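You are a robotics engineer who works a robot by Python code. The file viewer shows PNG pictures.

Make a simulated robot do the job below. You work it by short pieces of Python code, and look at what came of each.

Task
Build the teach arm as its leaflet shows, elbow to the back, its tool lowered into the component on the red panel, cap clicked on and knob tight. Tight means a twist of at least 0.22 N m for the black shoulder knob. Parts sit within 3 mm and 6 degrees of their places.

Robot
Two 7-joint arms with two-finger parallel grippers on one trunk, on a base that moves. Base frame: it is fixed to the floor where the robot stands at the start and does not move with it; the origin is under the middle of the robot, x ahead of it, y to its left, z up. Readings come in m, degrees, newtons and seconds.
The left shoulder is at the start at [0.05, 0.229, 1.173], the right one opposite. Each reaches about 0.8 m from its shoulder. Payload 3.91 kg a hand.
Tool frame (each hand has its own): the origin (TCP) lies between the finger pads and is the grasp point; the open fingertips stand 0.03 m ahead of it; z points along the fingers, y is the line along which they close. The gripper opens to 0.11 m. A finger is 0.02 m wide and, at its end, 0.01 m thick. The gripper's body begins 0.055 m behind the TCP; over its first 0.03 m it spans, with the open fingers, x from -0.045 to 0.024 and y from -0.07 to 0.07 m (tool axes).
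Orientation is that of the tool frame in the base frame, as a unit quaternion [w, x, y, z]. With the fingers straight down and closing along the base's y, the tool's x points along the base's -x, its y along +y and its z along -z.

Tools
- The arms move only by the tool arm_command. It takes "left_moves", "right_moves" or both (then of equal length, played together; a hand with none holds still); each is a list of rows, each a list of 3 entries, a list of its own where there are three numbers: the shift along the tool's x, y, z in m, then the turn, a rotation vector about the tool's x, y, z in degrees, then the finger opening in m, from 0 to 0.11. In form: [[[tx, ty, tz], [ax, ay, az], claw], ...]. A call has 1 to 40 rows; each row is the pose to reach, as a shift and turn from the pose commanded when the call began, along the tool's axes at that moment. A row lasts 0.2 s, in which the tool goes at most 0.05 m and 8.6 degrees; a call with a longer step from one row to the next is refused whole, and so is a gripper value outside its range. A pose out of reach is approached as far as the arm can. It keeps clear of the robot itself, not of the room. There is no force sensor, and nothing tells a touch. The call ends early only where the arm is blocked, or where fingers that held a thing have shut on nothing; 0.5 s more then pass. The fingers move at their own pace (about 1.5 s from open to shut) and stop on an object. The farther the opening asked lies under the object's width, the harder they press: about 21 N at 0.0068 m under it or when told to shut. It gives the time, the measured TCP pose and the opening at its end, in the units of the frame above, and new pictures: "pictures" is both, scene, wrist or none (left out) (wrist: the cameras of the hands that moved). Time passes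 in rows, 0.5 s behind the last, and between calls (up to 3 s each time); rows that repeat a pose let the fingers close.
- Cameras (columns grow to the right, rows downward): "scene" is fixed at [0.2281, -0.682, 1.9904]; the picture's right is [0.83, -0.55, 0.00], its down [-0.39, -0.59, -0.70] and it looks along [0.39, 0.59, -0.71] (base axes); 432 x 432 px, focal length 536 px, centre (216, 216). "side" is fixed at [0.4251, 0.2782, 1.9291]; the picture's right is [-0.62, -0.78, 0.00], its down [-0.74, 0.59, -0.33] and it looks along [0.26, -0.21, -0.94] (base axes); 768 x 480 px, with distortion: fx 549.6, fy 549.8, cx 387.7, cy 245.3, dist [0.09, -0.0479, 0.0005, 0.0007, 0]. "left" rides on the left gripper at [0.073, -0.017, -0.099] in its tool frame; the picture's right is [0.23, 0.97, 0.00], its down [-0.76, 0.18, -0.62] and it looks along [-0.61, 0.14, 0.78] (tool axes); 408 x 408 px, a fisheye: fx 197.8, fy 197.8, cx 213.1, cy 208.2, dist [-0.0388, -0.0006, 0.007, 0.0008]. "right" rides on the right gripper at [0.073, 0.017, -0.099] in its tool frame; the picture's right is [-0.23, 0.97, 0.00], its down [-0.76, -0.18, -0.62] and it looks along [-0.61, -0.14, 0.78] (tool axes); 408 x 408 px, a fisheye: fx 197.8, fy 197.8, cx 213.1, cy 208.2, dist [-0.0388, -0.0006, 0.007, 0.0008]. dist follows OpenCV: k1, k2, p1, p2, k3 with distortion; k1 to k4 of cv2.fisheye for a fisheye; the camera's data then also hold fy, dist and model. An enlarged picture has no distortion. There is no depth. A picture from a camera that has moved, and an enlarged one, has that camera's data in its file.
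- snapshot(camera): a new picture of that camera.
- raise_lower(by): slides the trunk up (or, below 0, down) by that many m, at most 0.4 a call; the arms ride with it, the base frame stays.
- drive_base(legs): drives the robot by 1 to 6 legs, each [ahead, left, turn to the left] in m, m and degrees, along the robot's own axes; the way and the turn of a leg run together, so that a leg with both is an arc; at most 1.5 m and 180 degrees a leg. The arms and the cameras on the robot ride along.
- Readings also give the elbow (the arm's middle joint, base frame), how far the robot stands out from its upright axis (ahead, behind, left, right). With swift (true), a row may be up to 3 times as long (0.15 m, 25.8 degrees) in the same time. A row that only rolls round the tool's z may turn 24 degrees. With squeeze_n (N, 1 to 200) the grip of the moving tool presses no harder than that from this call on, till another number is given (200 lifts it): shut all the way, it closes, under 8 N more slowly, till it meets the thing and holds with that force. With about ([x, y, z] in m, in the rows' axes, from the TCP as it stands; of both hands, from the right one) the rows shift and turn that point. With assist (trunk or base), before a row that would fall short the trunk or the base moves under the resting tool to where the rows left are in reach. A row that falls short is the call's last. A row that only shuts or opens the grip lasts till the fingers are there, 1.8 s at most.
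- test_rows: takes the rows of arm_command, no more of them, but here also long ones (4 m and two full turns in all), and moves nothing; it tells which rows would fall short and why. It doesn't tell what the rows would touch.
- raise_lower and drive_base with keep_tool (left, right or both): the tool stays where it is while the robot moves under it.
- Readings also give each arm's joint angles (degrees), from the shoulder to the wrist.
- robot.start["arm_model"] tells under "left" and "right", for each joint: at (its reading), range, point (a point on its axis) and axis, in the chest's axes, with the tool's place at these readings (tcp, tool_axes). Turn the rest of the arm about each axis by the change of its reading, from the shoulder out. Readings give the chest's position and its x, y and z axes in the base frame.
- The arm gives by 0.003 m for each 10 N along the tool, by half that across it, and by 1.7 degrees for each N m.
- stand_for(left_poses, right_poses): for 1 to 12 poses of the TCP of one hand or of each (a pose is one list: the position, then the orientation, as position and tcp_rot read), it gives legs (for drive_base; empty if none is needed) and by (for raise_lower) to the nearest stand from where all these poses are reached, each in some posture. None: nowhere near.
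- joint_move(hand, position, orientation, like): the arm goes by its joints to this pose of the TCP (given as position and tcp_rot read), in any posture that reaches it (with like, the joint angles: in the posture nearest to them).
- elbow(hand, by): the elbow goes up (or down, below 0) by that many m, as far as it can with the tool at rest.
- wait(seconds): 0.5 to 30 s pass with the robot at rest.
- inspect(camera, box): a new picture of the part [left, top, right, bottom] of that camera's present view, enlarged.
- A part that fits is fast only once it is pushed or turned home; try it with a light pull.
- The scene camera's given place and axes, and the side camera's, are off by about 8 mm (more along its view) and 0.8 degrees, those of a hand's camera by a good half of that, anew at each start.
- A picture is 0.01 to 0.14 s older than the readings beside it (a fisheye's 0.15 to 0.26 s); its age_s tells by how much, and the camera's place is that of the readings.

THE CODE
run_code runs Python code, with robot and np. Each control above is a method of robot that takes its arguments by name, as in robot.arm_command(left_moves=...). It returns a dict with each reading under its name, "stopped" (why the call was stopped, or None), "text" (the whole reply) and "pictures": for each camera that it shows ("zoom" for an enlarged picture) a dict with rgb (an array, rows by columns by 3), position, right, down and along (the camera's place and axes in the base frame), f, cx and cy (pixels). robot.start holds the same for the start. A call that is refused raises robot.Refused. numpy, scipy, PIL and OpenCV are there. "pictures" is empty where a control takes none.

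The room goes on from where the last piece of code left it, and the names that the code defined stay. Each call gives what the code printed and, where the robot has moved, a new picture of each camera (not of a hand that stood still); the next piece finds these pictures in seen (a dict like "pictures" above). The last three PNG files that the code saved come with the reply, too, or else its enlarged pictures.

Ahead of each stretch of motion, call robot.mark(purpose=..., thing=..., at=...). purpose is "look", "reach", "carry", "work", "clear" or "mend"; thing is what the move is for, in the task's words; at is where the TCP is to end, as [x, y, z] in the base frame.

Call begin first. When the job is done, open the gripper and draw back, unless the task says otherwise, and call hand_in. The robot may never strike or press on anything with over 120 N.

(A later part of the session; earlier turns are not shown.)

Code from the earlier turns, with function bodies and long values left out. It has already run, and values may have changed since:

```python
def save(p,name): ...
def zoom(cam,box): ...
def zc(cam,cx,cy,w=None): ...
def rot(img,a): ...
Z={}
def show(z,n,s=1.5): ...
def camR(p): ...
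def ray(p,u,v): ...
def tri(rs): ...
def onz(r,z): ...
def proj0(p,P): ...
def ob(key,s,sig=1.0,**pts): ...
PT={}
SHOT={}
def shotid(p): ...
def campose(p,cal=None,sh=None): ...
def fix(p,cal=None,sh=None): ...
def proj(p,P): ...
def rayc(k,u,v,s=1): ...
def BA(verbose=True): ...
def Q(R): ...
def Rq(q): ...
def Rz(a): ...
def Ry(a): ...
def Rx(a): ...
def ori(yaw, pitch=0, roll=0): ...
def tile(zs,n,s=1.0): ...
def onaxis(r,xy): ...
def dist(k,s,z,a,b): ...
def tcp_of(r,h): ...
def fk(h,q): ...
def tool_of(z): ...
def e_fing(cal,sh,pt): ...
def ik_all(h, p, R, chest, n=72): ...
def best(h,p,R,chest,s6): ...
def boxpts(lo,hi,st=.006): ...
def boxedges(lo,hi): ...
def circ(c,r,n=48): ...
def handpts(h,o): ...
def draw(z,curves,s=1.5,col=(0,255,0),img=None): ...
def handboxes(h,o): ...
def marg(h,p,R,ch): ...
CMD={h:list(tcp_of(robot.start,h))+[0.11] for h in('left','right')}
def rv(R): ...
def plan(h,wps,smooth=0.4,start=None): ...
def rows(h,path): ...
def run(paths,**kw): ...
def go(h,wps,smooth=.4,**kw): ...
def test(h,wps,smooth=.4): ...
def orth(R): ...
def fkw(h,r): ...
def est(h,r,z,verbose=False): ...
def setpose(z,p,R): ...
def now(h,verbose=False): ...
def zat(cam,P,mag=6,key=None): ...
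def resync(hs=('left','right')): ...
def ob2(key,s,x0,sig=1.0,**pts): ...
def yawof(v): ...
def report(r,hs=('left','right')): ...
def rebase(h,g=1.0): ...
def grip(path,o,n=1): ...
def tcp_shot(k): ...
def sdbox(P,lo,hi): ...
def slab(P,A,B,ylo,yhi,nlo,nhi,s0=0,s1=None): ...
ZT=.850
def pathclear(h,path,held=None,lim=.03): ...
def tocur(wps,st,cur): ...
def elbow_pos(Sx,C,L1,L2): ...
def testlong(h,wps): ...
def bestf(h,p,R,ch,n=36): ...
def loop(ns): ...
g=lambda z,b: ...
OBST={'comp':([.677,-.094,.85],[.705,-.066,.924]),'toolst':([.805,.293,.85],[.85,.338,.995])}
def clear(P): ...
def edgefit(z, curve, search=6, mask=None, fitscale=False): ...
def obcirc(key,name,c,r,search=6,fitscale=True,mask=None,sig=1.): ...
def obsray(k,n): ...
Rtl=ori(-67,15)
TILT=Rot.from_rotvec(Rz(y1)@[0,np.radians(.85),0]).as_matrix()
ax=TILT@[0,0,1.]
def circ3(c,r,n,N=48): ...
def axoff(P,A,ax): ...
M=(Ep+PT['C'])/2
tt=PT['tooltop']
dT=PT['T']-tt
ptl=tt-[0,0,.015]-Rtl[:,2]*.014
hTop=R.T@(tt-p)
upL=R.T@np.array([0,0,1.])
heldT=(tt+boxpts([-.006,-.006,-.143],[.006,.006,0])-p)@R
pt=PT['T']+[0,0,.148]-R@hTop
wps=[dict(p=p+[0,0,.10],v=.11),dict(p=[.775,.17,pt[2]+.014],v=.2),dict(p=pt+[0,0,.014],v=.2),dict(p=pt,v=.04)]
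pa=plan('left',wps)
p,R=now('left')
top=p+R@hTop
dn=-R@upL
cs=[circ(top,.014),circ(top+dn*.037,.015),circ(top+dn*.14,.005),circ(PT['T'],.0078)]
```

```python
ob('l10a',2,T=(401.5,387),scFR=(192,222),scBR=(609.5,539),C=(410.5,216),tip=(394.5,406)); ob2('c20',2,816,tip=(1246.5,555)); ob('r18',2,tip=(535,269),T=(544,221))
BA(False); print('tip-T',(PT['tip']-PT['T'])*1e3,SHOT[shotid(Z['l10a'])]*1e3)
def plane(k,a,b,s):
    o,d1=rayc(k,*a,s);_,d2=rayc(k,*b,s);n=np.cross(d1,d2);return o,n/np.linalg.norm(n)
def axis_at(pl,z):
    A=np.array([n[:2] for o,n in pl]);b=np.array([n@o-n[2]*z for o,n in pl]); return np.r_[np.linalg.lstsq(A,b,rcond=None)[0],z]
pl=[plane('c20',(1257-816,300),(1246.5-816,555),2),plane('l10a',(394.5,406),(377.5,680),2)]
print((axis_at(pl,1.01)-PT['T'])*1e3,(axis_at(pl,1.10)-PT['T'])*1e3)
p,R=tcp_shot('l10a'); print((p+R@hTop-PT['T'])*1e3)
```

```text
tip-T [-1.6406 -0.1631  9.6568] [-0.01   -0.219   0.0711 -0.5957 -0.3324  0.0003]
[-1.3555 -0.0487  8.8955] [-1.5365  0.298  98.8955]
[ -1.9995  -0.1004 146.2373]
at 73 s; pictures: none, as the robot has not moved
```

```python
hTip=R.T@(PT['tip']-p)
c=CMD['left'][0]+[.0013,.0001,0]
go('left',[dict(p=c-[0,0,.008],t=.3),dict(p=c-[0,0,.033],v=.045),dict(p=c-[0,0,.052],v=.025)])
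p,R=now('left'); print((p+R@hTip-PT['C'])*1e3)
if abs((p-CMD['left'][0])[2]+.0015)<.002:
    go('left',[dict(p=c-[0,0,.081],v=.04)])
p,R=now('left'); print((p+R@hTip-PT['C'])*1e3); top=p+R@hTop
cs=[circ(top,.014),circ(p+R@hTip,.001),circ(PT['T'],.0078),circ(PT['E2'],.003)]
tile([draw(zat('left',PT['T']-[0,0,.02],4,'l11a'),cs,2),draw(zat('scene',PT['T'],6,'c21'),cs,2)],'a')
tile([draw(zat('right',PT['T']-[0,0,.04],6,'r19'),cs,2)],'b')
```

```text
left t 75.7 p [ 0.6901 -0.0775  1.0937] err mm [-1.7 -0.2 -1.8] deg [ 0.19 -0.06 -0.36] w 0.0311 q [104.8, 2.0, -85.4, 95.2, 101.2, -79.1, 15.4] elb [0.6107, 0.262, 1.2514] chest [0.3163, -0.0249, 1.1724]
[ 0.2665 -0.2518 35.6397]
left t 77.2 p [ 0.6901 -0.0771  1.0655] err mm [-1.7  0.3 -1. ] deg [ 0.32 -0.13 -0.4 ] w 0.0311 q [102.2, 2.1, -87.8, 97.0, 98.1, -76.7, 16.4] elb [0.618, 0.2622, 1.2374] chest [0.3162, -0.0249, 1.1725]
[0.367  0.5188 7.4421]
at 77 s; pictures: scene, left, side, a.png, b.png
```

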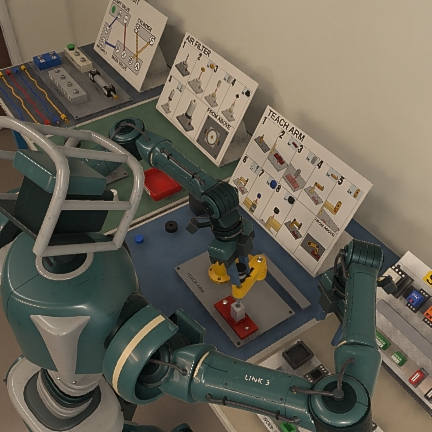

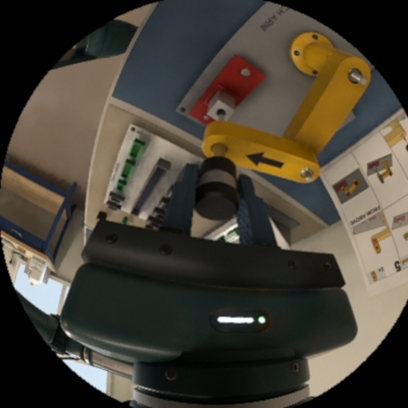

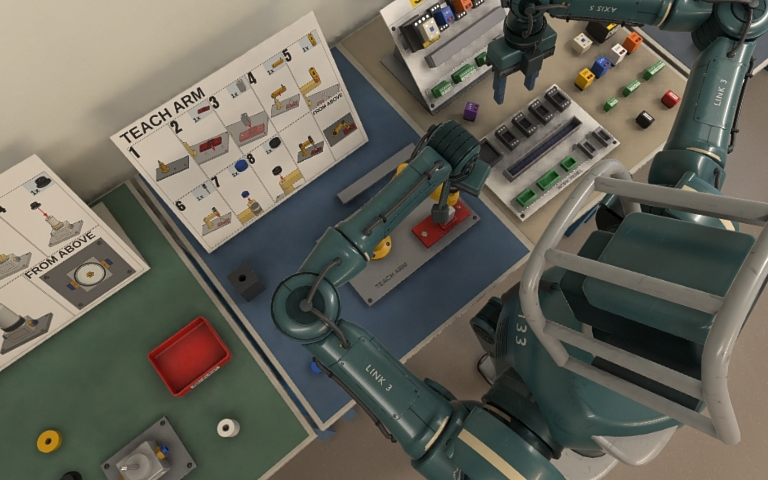

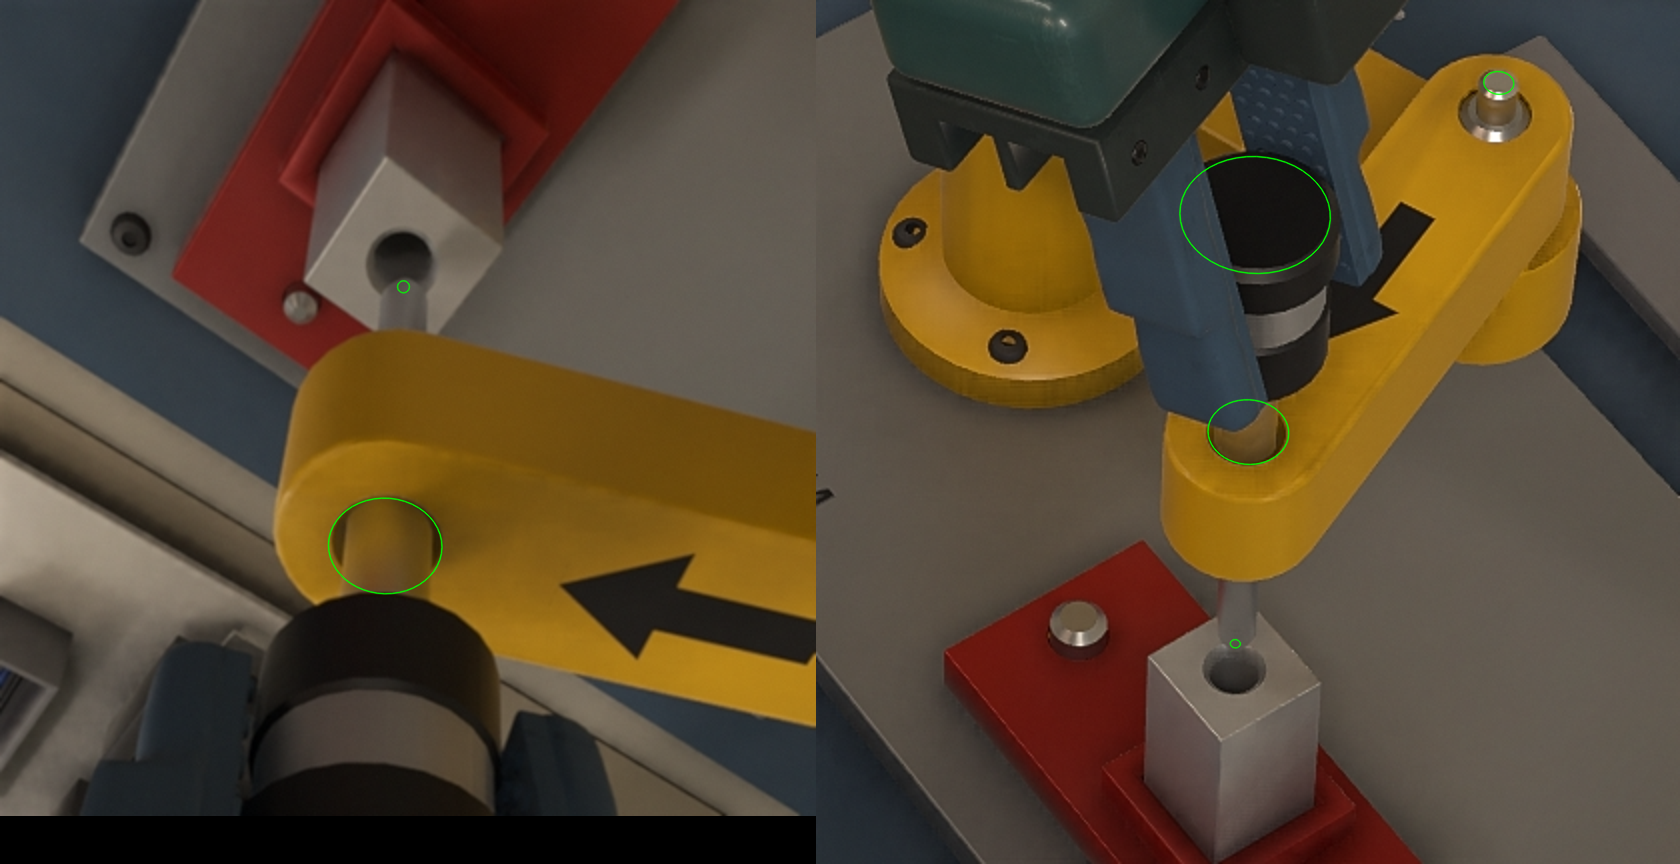

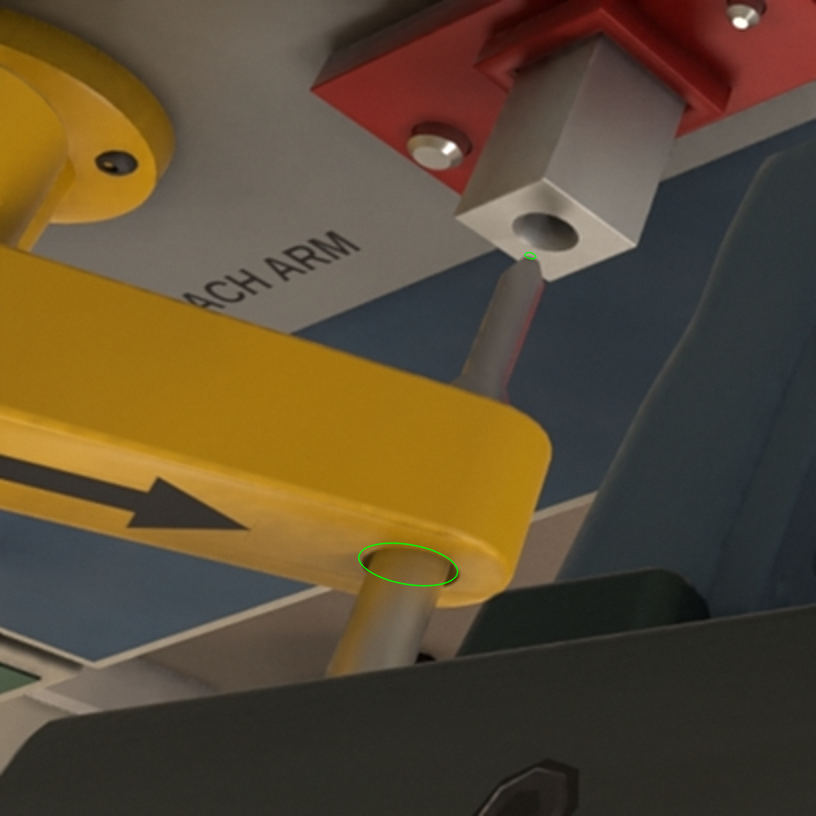

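```python
c=CMD['left'][0]+[-.0002,-.0003,0]
go('left',[dict(p=c-[0,0,.0297],v=.028)])
p,R=now('left'); print((p+R@hTip-PT['C'])*1e3); top=p+R@hTop
cs=[circ(top,.014),circ(PT['E2'],.003)]
tile([draw(zat('right',PT['T']-[0,0,.035],6,'r20'),cs,2),draw(zat('scene',PT['T']-[0,0,.02],6,'c22'),cs,2)],'a')
```

```text
left t 79.2 p [ 0.69   -0.0778  1.0374] err mm [-1.6 -0.1  0.7] deg [ 0.25 -0.16 -0.44] w 0.0311 q [100.1, 2.1, -90.9, 98.1, 95.3, -73.7, 17.2] elb [0.6189, 0.2643, 1.2269] chest [0.3153, -0.026, 1.1735]
[  0.3407  -0.3505 -20.5717]
at 79 s; pictures: scene, left, side, a.png
```

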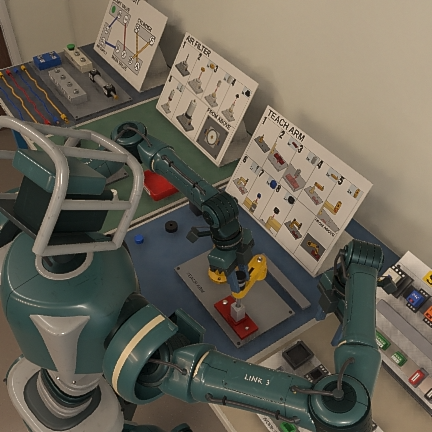

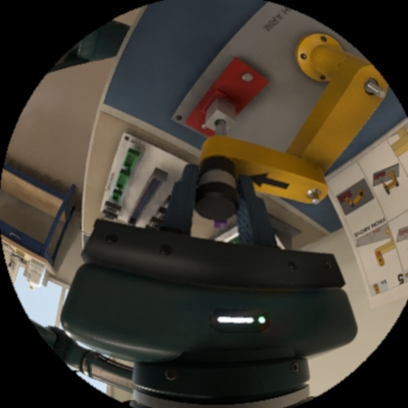

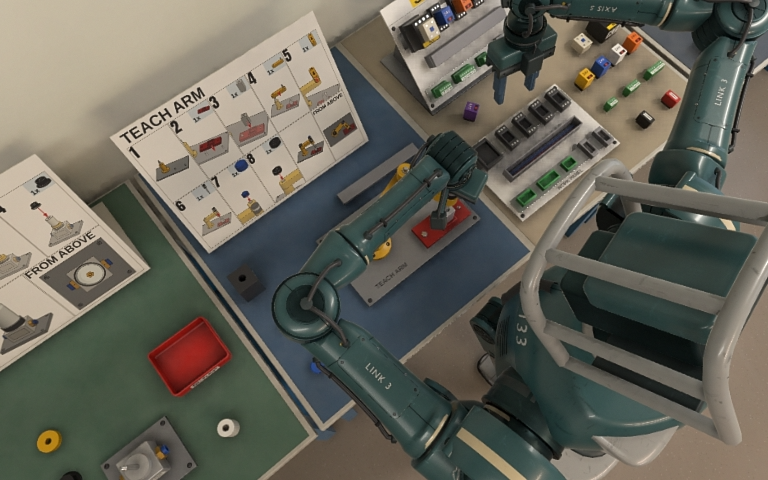

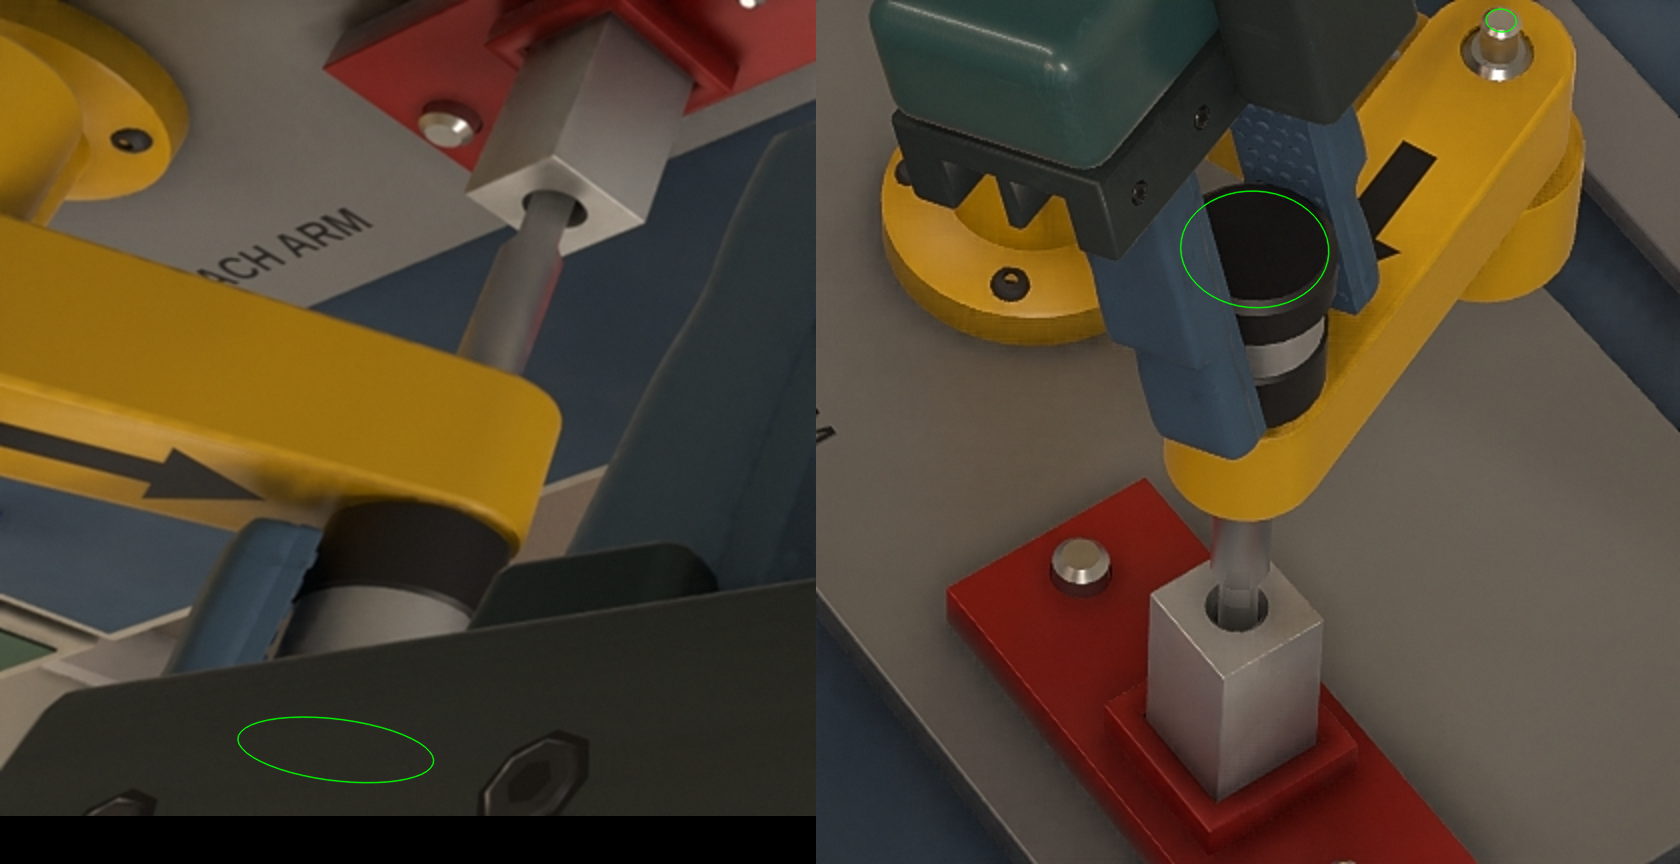

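```python
c,R0,_=CMD['left']; pa=[(c+[0,0,.0015],R0,.02),(c+[0,0,.0015],R0,.05)]
OBST['thead']=([.675,-.0965,1.0],[.707,-.064,1.04]); kb=PT['knob']; OBST['knob']=([kb[0]-.019,kb[1]-.019,.85],[kb[0]+.019,kb[1]+.019,.87])
pcap=np.array([*PT['cap'][:2],ZT+.003+.03]); Rcap=ori(-67)
pa+=plan('left',[dict(p=c+[0,0,.052],v=.12),dict(p=[.655,.09,1.07],v=.22,R=ori(-67,7)),dict(p=pcap+[0,-.008,.05],R=Rcap,v=.22),dict(p=pcap+[0,0,.022],v=.08)],start=pa[-1]); print(len(pa),pathclear('left',pa[4:]))
t=robot.test_rows(left_moves=rows('left',pa))['text']; print(t); assert 'every row' in t
robot.mark(purpose='reach',thing='blue cap',at=[float(v) for v in pcap])
run({'left':pa})
tile([zat('side',M,6,'s23'),zat('scene',M+[0,0,.01],6,'c23')],'a',1.5)
cs=[circ(PT['cap'],.012),circ(PT['cap']-[0,0,.015],.0135),circ(kb,.0042)]
tile([zat('right',PT['E2'],6,'r21'),draw(zat('left',PT['cap'],4,'l12a'),cs,1)],'b',2)
```

```text
18 {'table': (0.025, 13), 'thead': (0.0106, 0)}
every row is in reach
left t 83.3 p [0.6139 0.3026 0.9039] err mm [-0.4  0.1 -1.1] deg [-0.19 -0.27 -0.51] w 0.0504 q [88.7, 65.4, -105.1, 124.2, 80.2, -76.7, -19.4] elb [0.4041, 0.5064, 1.1637] chest [0.3156, -0.026, 1.1738]
at 83 s; pictures: scene, left, side, a.png, b.png
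```

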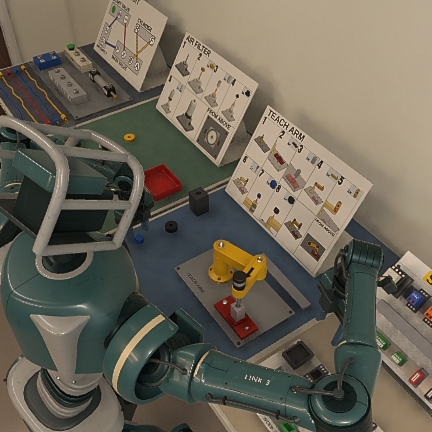

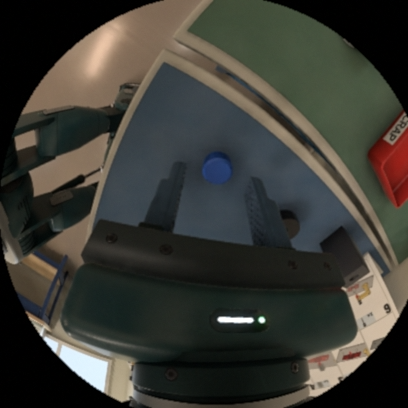

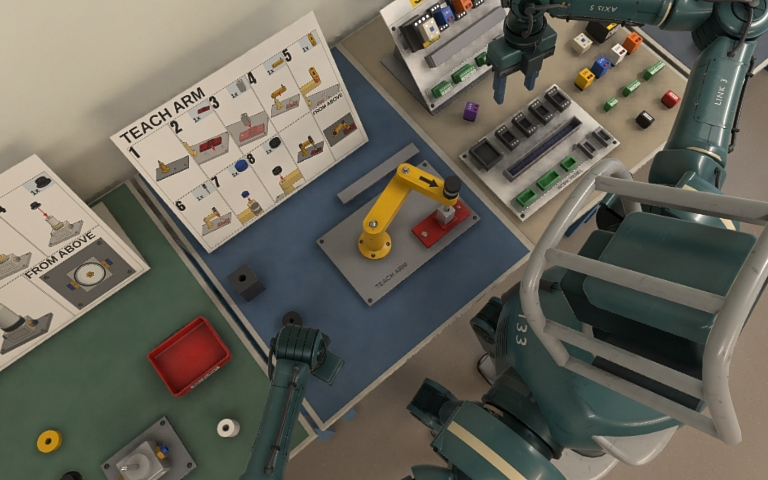

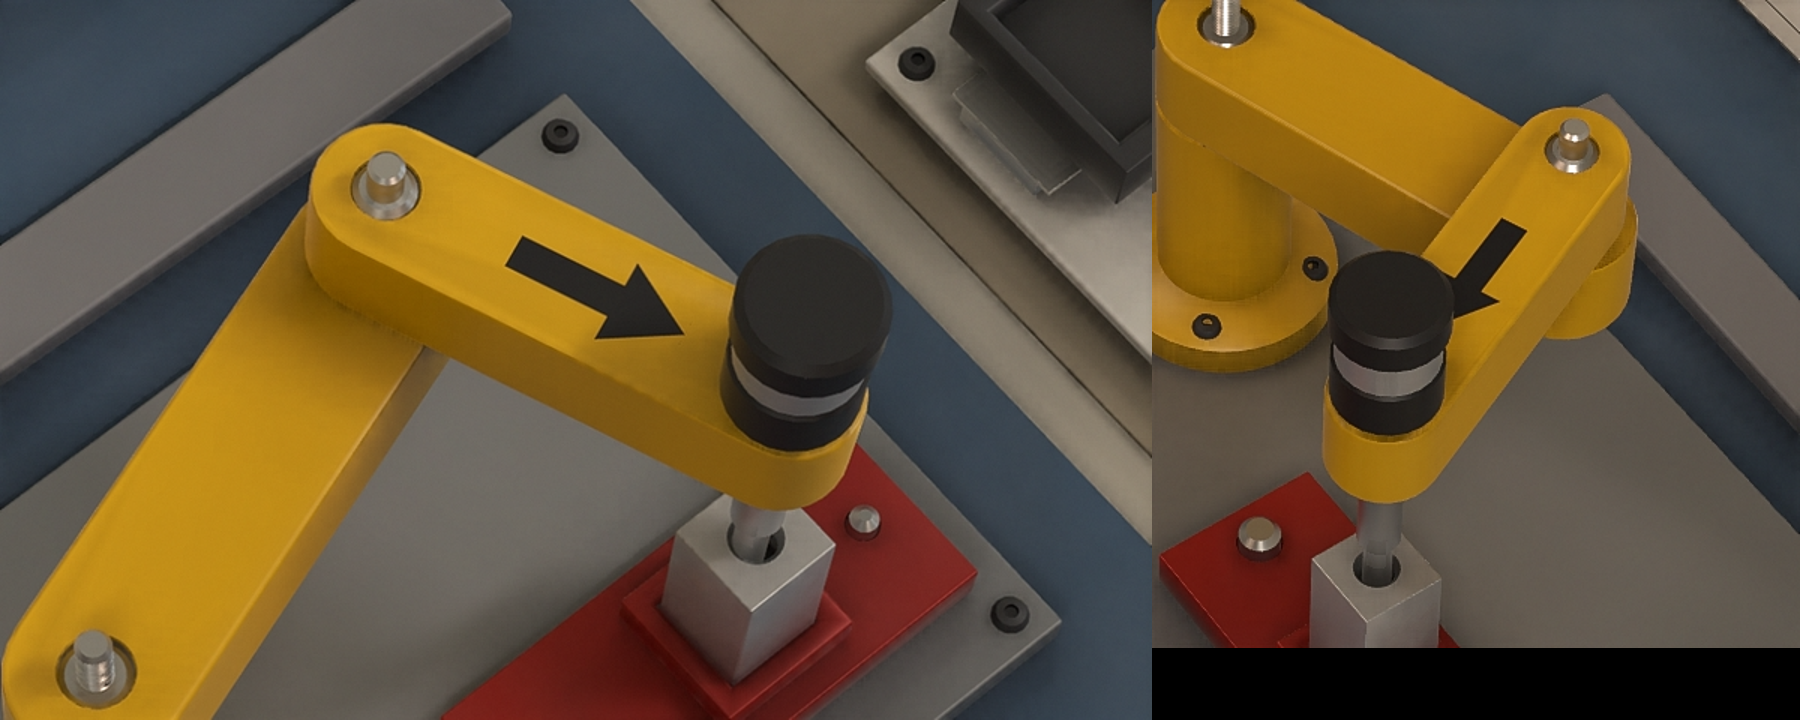

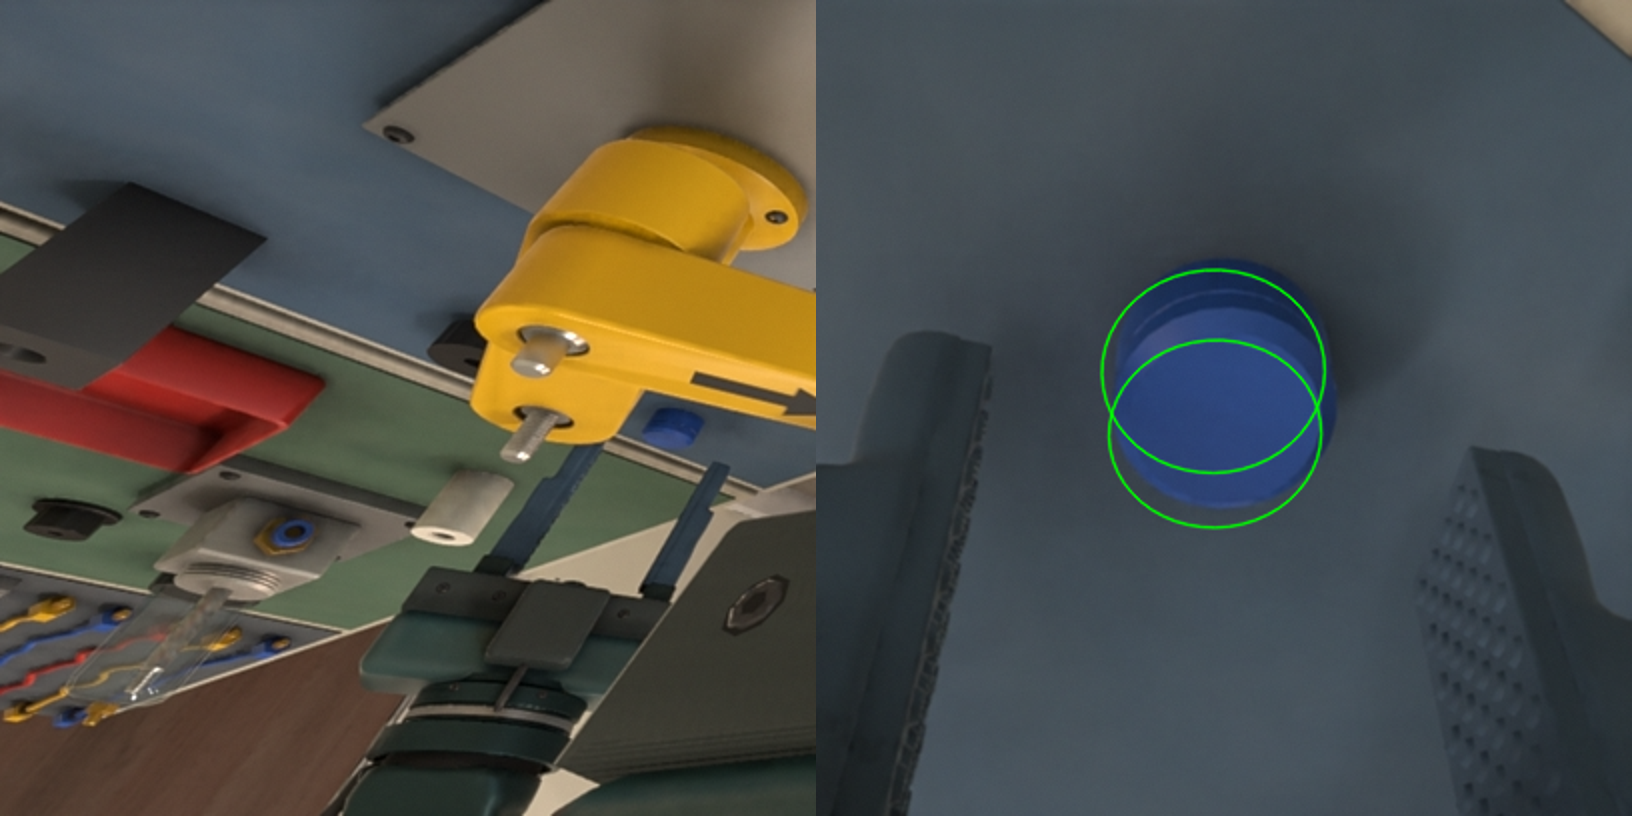

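```python
ob('s23',1.5,E3=(386.5,168)); ob2('c23',1.5,1152,E3=(1574.5,128.5)); ob('r21',2,E3=(530,367))
ob2('l12a',2,816,cap=(1222,421))
z=zat('scene',PT['cap'],6,'c24'); BA(); print(SHOT[shotid(Z['l12a'])]*1e3,PT['cap'],PT['E3'])
cs=[circ(PT['cap'],.0115),circ(PT['cap']-[0,0,.014],.013)]
tile([draw(Z['l12a'],[],2)[200:600,200:600],draw(Z['l12a'],cs,2)[200:600,200:600],draw(z,cs,3)[448:848,448:848],draw(Z['s_kc'],cs,2)[540:940,730:1130]],'a')
```

```text
cost 108.75184311791261 831 outl [('c_kc', 'cap', array([-0.8,  2.2])), ('l1b', 'sh', array([-2.1,  1.8])), ('r1c', 'ep', array([2.2, 2. ]))]
scene [ 2.1 -2.7 -8.7] [ 0.12 -0.03  0.04] +- [1.6 1.9 1.1] [0.08 0.06 0.05]
side [ 0.8  2.4 -5.8] [ 0.05 -0.19  0.08] +- [1.9 1.4 0.8] [0.07 0.1  0.04]
left [-2.5 -0.2 -8. ] [-0.31 -0.09 -0.02] +- [0.3 0.4 0.5] [0.09 0.07 0.06]
right [ 4.6 -3.   1.2] [-0.26  0.3  -0.16] +- [0.3 0.3 0.3] [0.07 0.06 0.06]
[ 0.1193 -0.5574  0.2504 -0.5257 -0.1818 -0.0956] [0.6144 0.3031 0.8639] [ 0.7787 -0.0432  1.0118]
at 83 s; pictures: a.png
```

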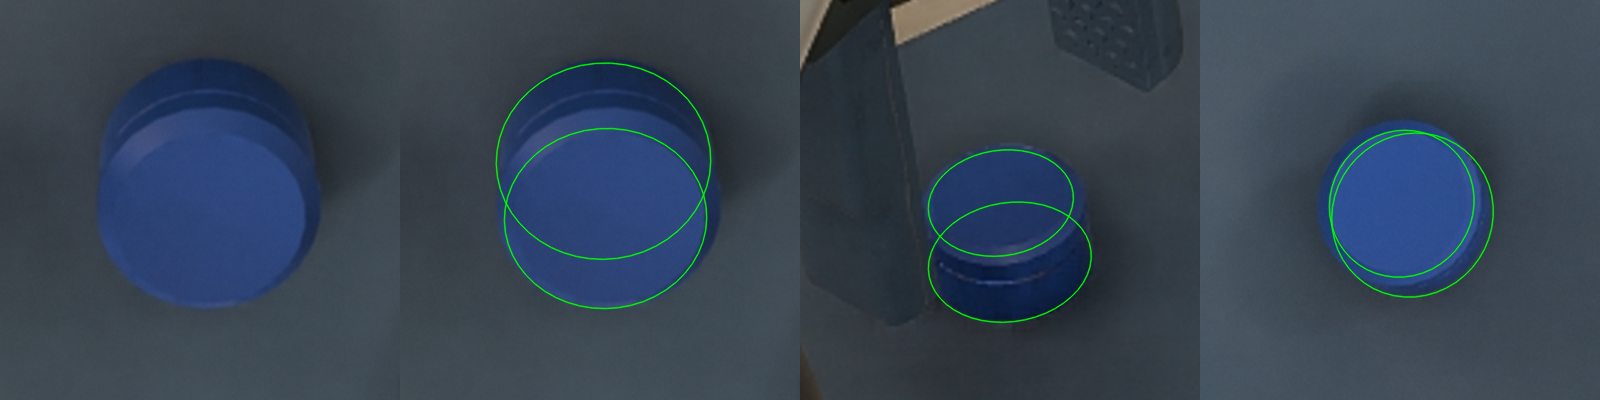

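```python
CMD['left'][:2]=tcp_shot('l12a'); pcap=np.array([*PT['cap'][:2],ZT+.0027+.03])
r=run({'left':grip(plan('left',[dict(p=pcap,R=Rcap,v=.06)]),.014,2)})
assert .022<r['left_gripper_width']<.029
zat('left',PT['cap'],4,'l13a')
p,R=now('left'); CMD['left'][:2]=[p,R]; hC=R.T@(PT['cap']-p); upC=R.T@np.array([0,0,1.]); print(hC)
E3=PT['E3']; Rt=TILT@R; pt=E3+ax*(.014+.008)-Rt@hC
heldC=(PT['cap']+boxpts([-.013,-.013,-.014],[.013,.013,0])-p)@R
wps=[dict(p=p+[.003,-.005,.04],v=.14),dict(p=[.69,.14,1.062],v=.22),dict(p=pt+[0,0,.014],R=Rt,v=.2),dict(p=pt,v=.04)]
pa=plan('left',wps); print(pathclear('left',pa[2:],heldC))
t=robot.test_rows(left_moves=rows('left',pa))['text']; print(t); assert 'every row' in t
robot.mark(purpose='carry',thing='blue cap',at=[float(v) for v in pt])
run({'left':pa})
p,R=now('left'); top=p+R@hC
p13,R13=tool_of(Z['l13a'])
cs=[circ(top,.0115),circ(top-[0,0,.014],.013),circ(E3,.003),circ(E3-ax*.0095,.00725)]
tile([draw(Z['l13a'],[circ(PT['cap'],.0115)],2),draw(zat('left',top-[0,0,.01],4,'l14a'),cs,2)],'a')
tile([draw(zat('right',top-[0,0,.01],6,'r22'),cs,2),draw(zat('scene',top-[0,0,.01],6,'c25'),cs,2)],'b')
```

```text
left t 85.3 p [0.6144 0.3047 0.8833] err mm [-0.1  1.6  0.6] deg [0.2  0.05 0.08] w 0.0249 q [86.1, 64.5, -106.1, 122.6, 77.6, -74.7, -18.8] elb [0.4062, 0.5083, 1.1585] chest [0.3156, -0.026, 1.1738]
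[-0.0015 -0.0006  0.0194]
{'epin': (0.0046, 13), 'fore': (0.0165, 13)}
every row is in reach
left t 88.9 p [ 0.7799 -0.0424  1.0511] err mm [ 1.1 -0.2 -2.1] deg [0.15 0.01 0.01] w 0.0249 q [101.5, -8.1, -92.7, 65.7, 101.9, -92.0, -5.2] elb [0.6232, 0.2108, 1.2325] chest [0.3155, -0.0259, 1.1735]
at 89 s; pictures: scene, left, side, a.png, b.png
```

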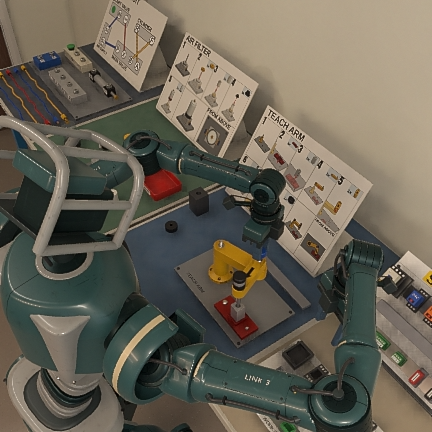

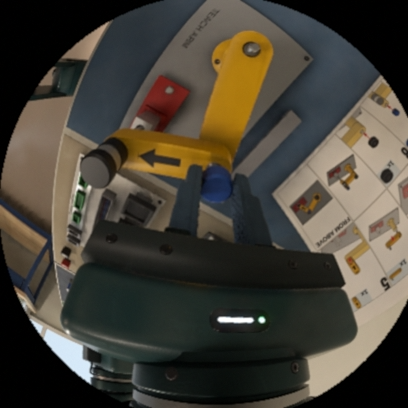

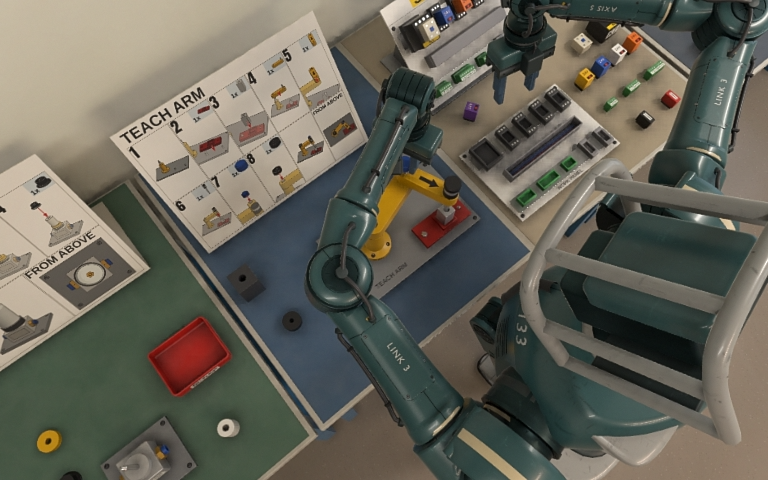

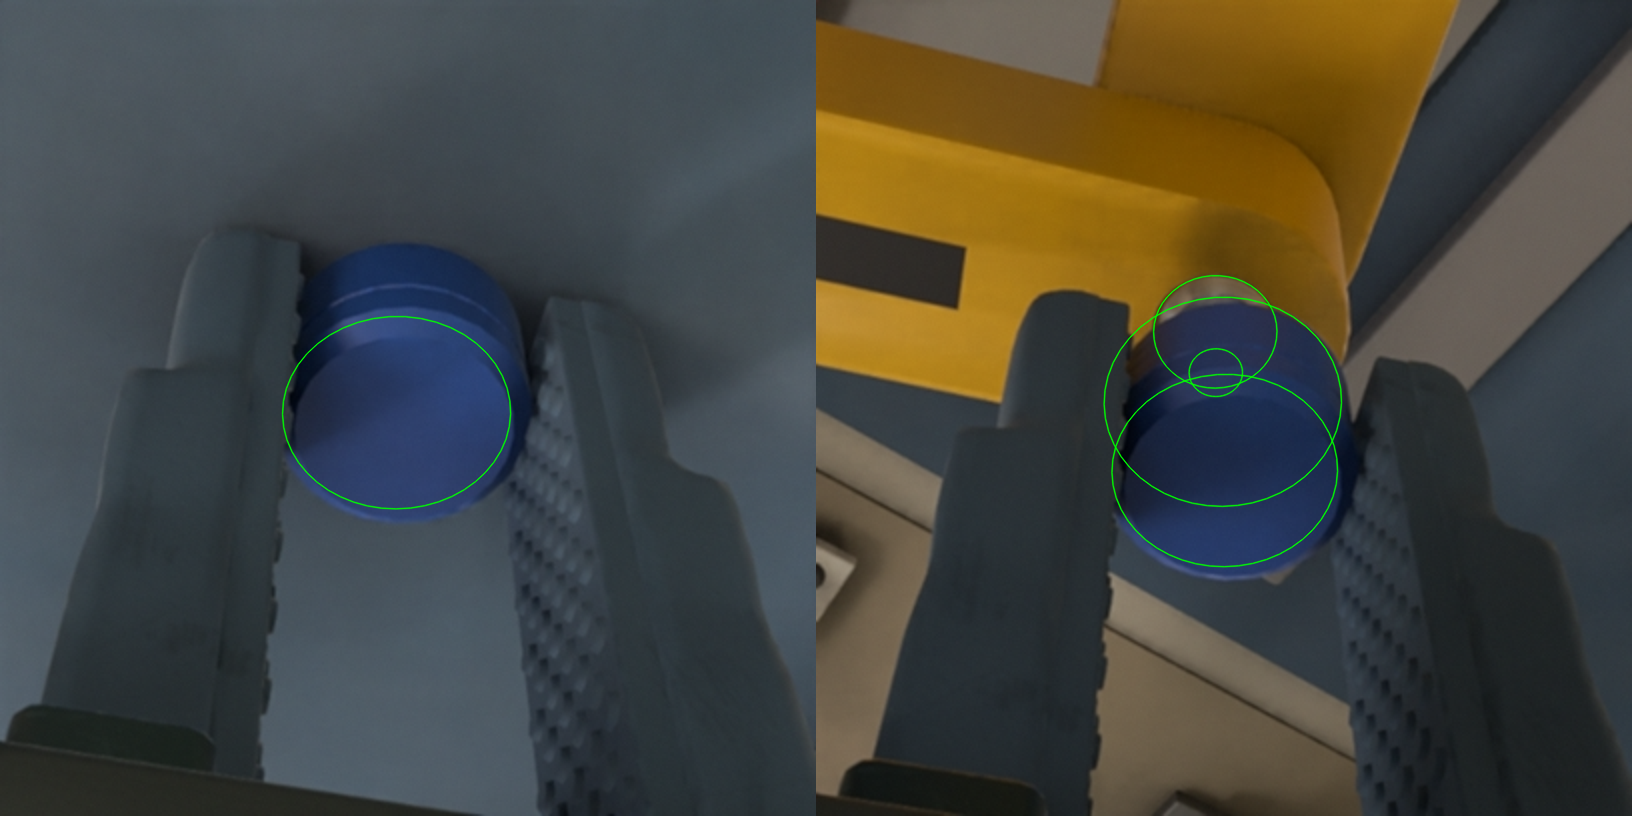

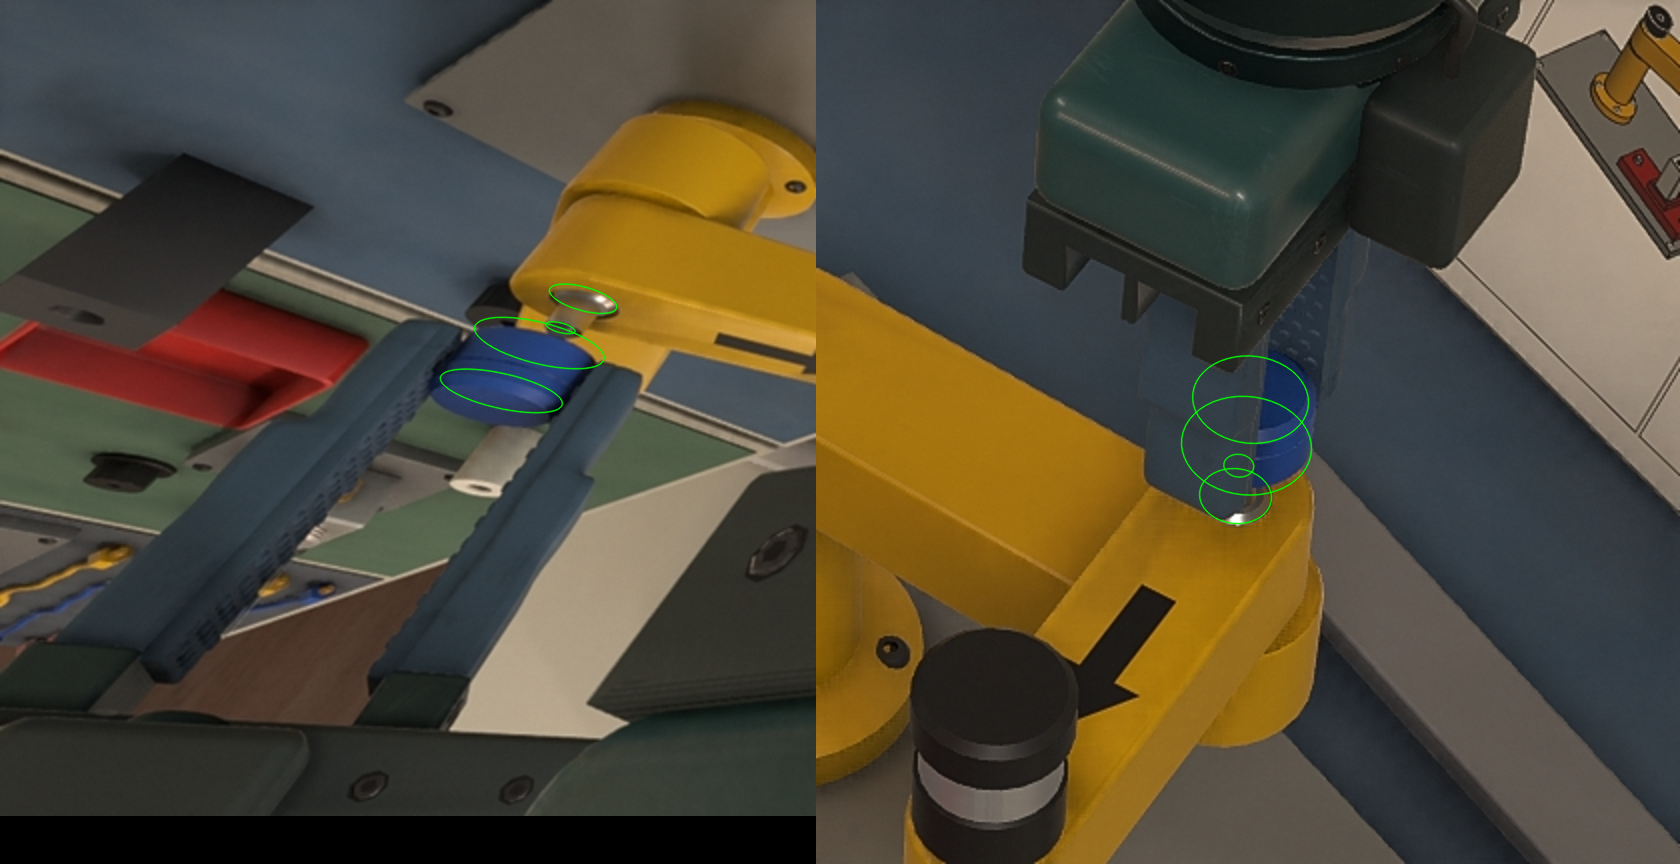

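```python
zs=zat('side',top-[0,0,.01],6,'s25'); zl=zat('left',PT['sh'],5,'l14b')
P,e=tri([rayc('l14a',1229-816,485,2),rayc('r22',497,402,2)]); print(P,e,axoff(P,E3,ax))
def crop(z,c,cs,w=160,s=5,gam=.7):
    z2=dict(z,rgb=(255*(z['rgb']/255.)**gam).astype(np.uint8)); u,v=proj(z,c)[0]*s; im=draw(z2,cs,s); r=int(w*s/2); im=np.pad(im,((r,r),(r,r),(0,0))); return im[int(v):int(v)+2*r,int(u):int(u)+2*r]
cs=[circ3(P,.011,ax),circ3(P-ax*.014,.0128,ax),circ(E3,.003),circ3(E3-ax*.0095,.00725,ax),circ(PT['sh'],.003)]
tile([crop(Z['l14a'],P-ax*.01,cs,190,3),crop(Z['r22'],P-ax*.012,cs,114,5),crop(zs,P-ax*.012,cs,142,4)],'a')
tile([crop(Z['l14a'],P-ax*.01,[],190,3),crop(Z['r22'],P-ax*.012,[],114,5),crop(Z['c25'],P-ax*.012,cs,114,5)],'b')
```

```text
[ 0.7796 -0.0431  1.0342] [0.0003, 0.0003] (array([0.8563, 0.433 , 0.0018]), np.float64(22.478473316792908))
at 89 s; pictures: a.png, b.png
```

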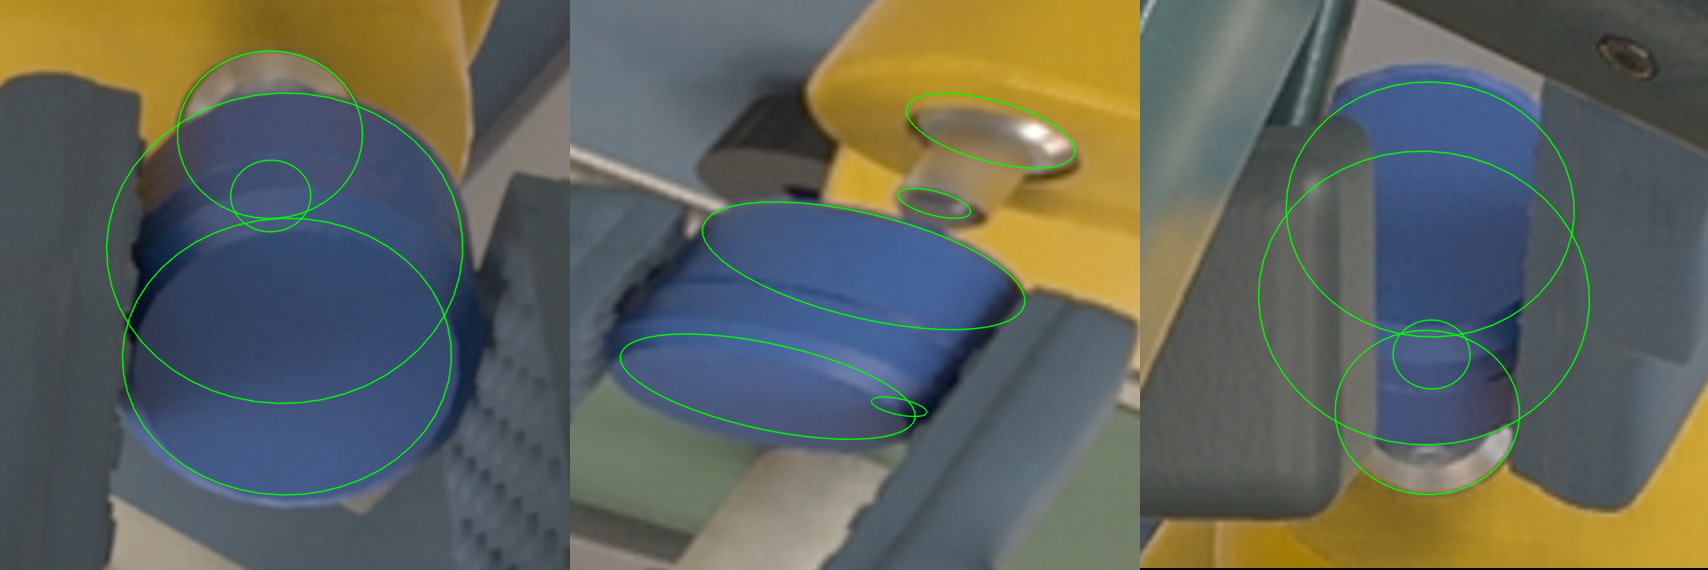

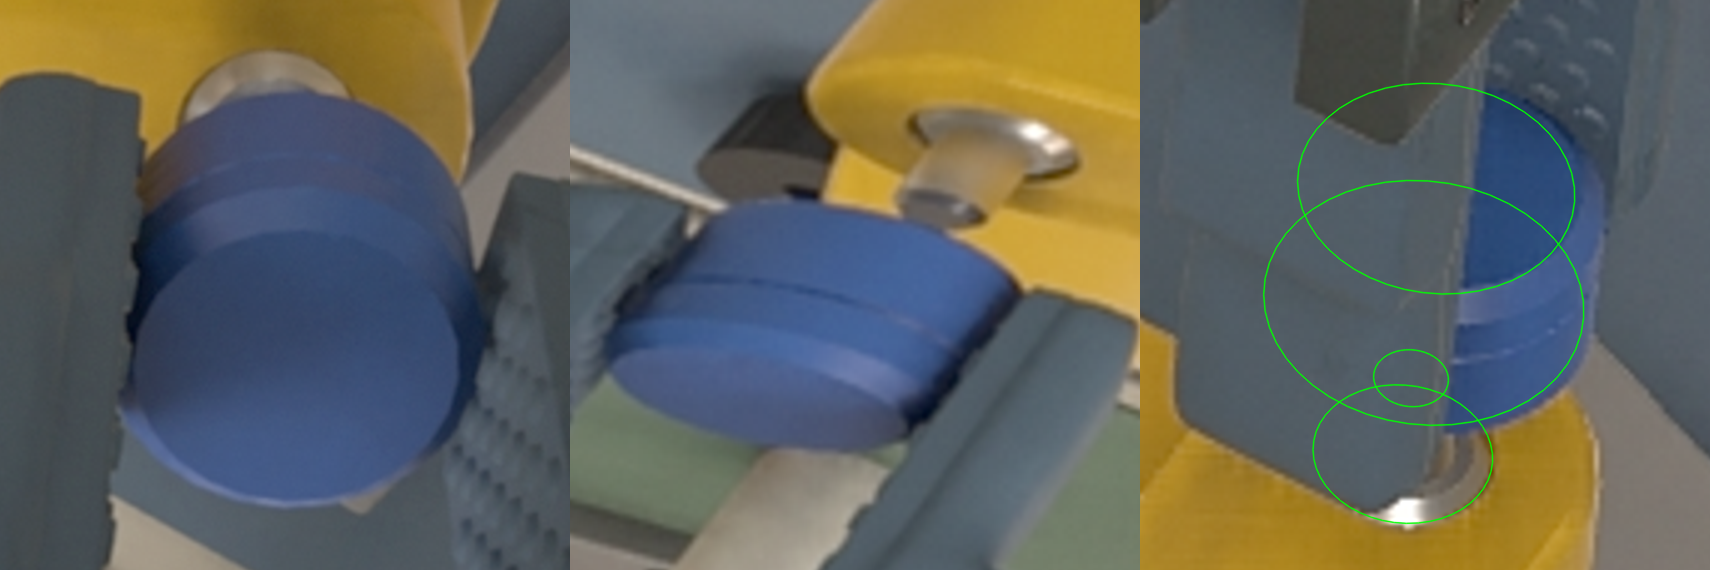

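```python
rs=[rayc(k,*(proj(Z[k],P)[0]+dd)) for k,dd in[('l14a',(2.3,2.7)),('r22',(-3.4,1.0)),('c25',(.7,.2))]]
P2,e=tri(rs); print(P2,e,axoff(P2,E3,ax)); P3,e=tri(rs[:2]); print(P3,e,axoff(P3,E3,ax))
p,R=now('left',True); print(R.T@(P2-p),np.degrees(R@upC-ax))
```

```text
[ 0.7801 -0.0432  1.0347] [0.0001, 0.0005, 0.0006] (array([ 1.3456,  0.3981, -0.0012]), np.float64(22.963898119359712))
[ 0.7802 -0.0429  1.035 ] [0.0002, 0.0002] (array([1.469 , 0.6376, 0.0015]), np.float64(23.278492232590164))
left [ 0.7799 -0.0424  1.0511] [array([-0.5,  0.1,  0. ]), array([ 0.1,  0.3, -0.5]), array([ 0.4, -0.5,  0.4])] [array([ 0.03, -0.03, -0.09]), array([-0.08,  0.03,  0.07]), array([ 0.05, -0.  ,  0.02])]
[-0.0011 -0.0001  0.0163] [ 0.0126 -0.1477 -0.0023]
at 89 s; pictures: none, as the robot has not moved
```

```python
hC=R.T@((P2+P3)/2-p)
c0=CMD['left'][0]+[-.0014,-.0005,0]
robot.mark(purpose='work',thing='blue cap',at=[float(v) for v in p-ax*.0176+[-.0014,-.0005,0]])
go('left',[dict(p=c0-ax*.004,t=.3),dict(p=c0-ax*.0205,v=.015)])
def capview(tag):
    p,R=now('left'); P=p+R@hC; print(axoff(P,E3,ax))
    cs=[circ3(P,.011,ax),circ3(P-ax*.0148,.0128,ax)]
    zs=[zat('left',P-ax*.01,4,'l'+tag),zat('right',P-ax*.01,6,'r'+tag),zat('scene',P-ax*.01,6,'c'+tag)]
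    tile([crop(zs[0],P-ax*.01,cs,190,3),crop(zs[1],P-ax*.012,[],114,5),crop(zs[2],P-ax*.012,cs,114,5)],'a')
capview('26')
```

```text
left t 91.1 p [ 0.7789 -0.0427  1.0356] err mm [ 1.6 -0.3  2.9] deg [ 0.06 -0.06  0.15] w 0.0249 q [99.8, -7.9, -93.4, 66.5, 100.6, -90.7, -4.6] elb [0.6242, 0.2121, 1.2289] chest [0.3148, -0.026, 1.1735]
(array([ 0.4823, -0.0526, -0.0032]), np.float64(7.6445001546013165))
at 91 s; pictures: scene, left, side, a.png
```

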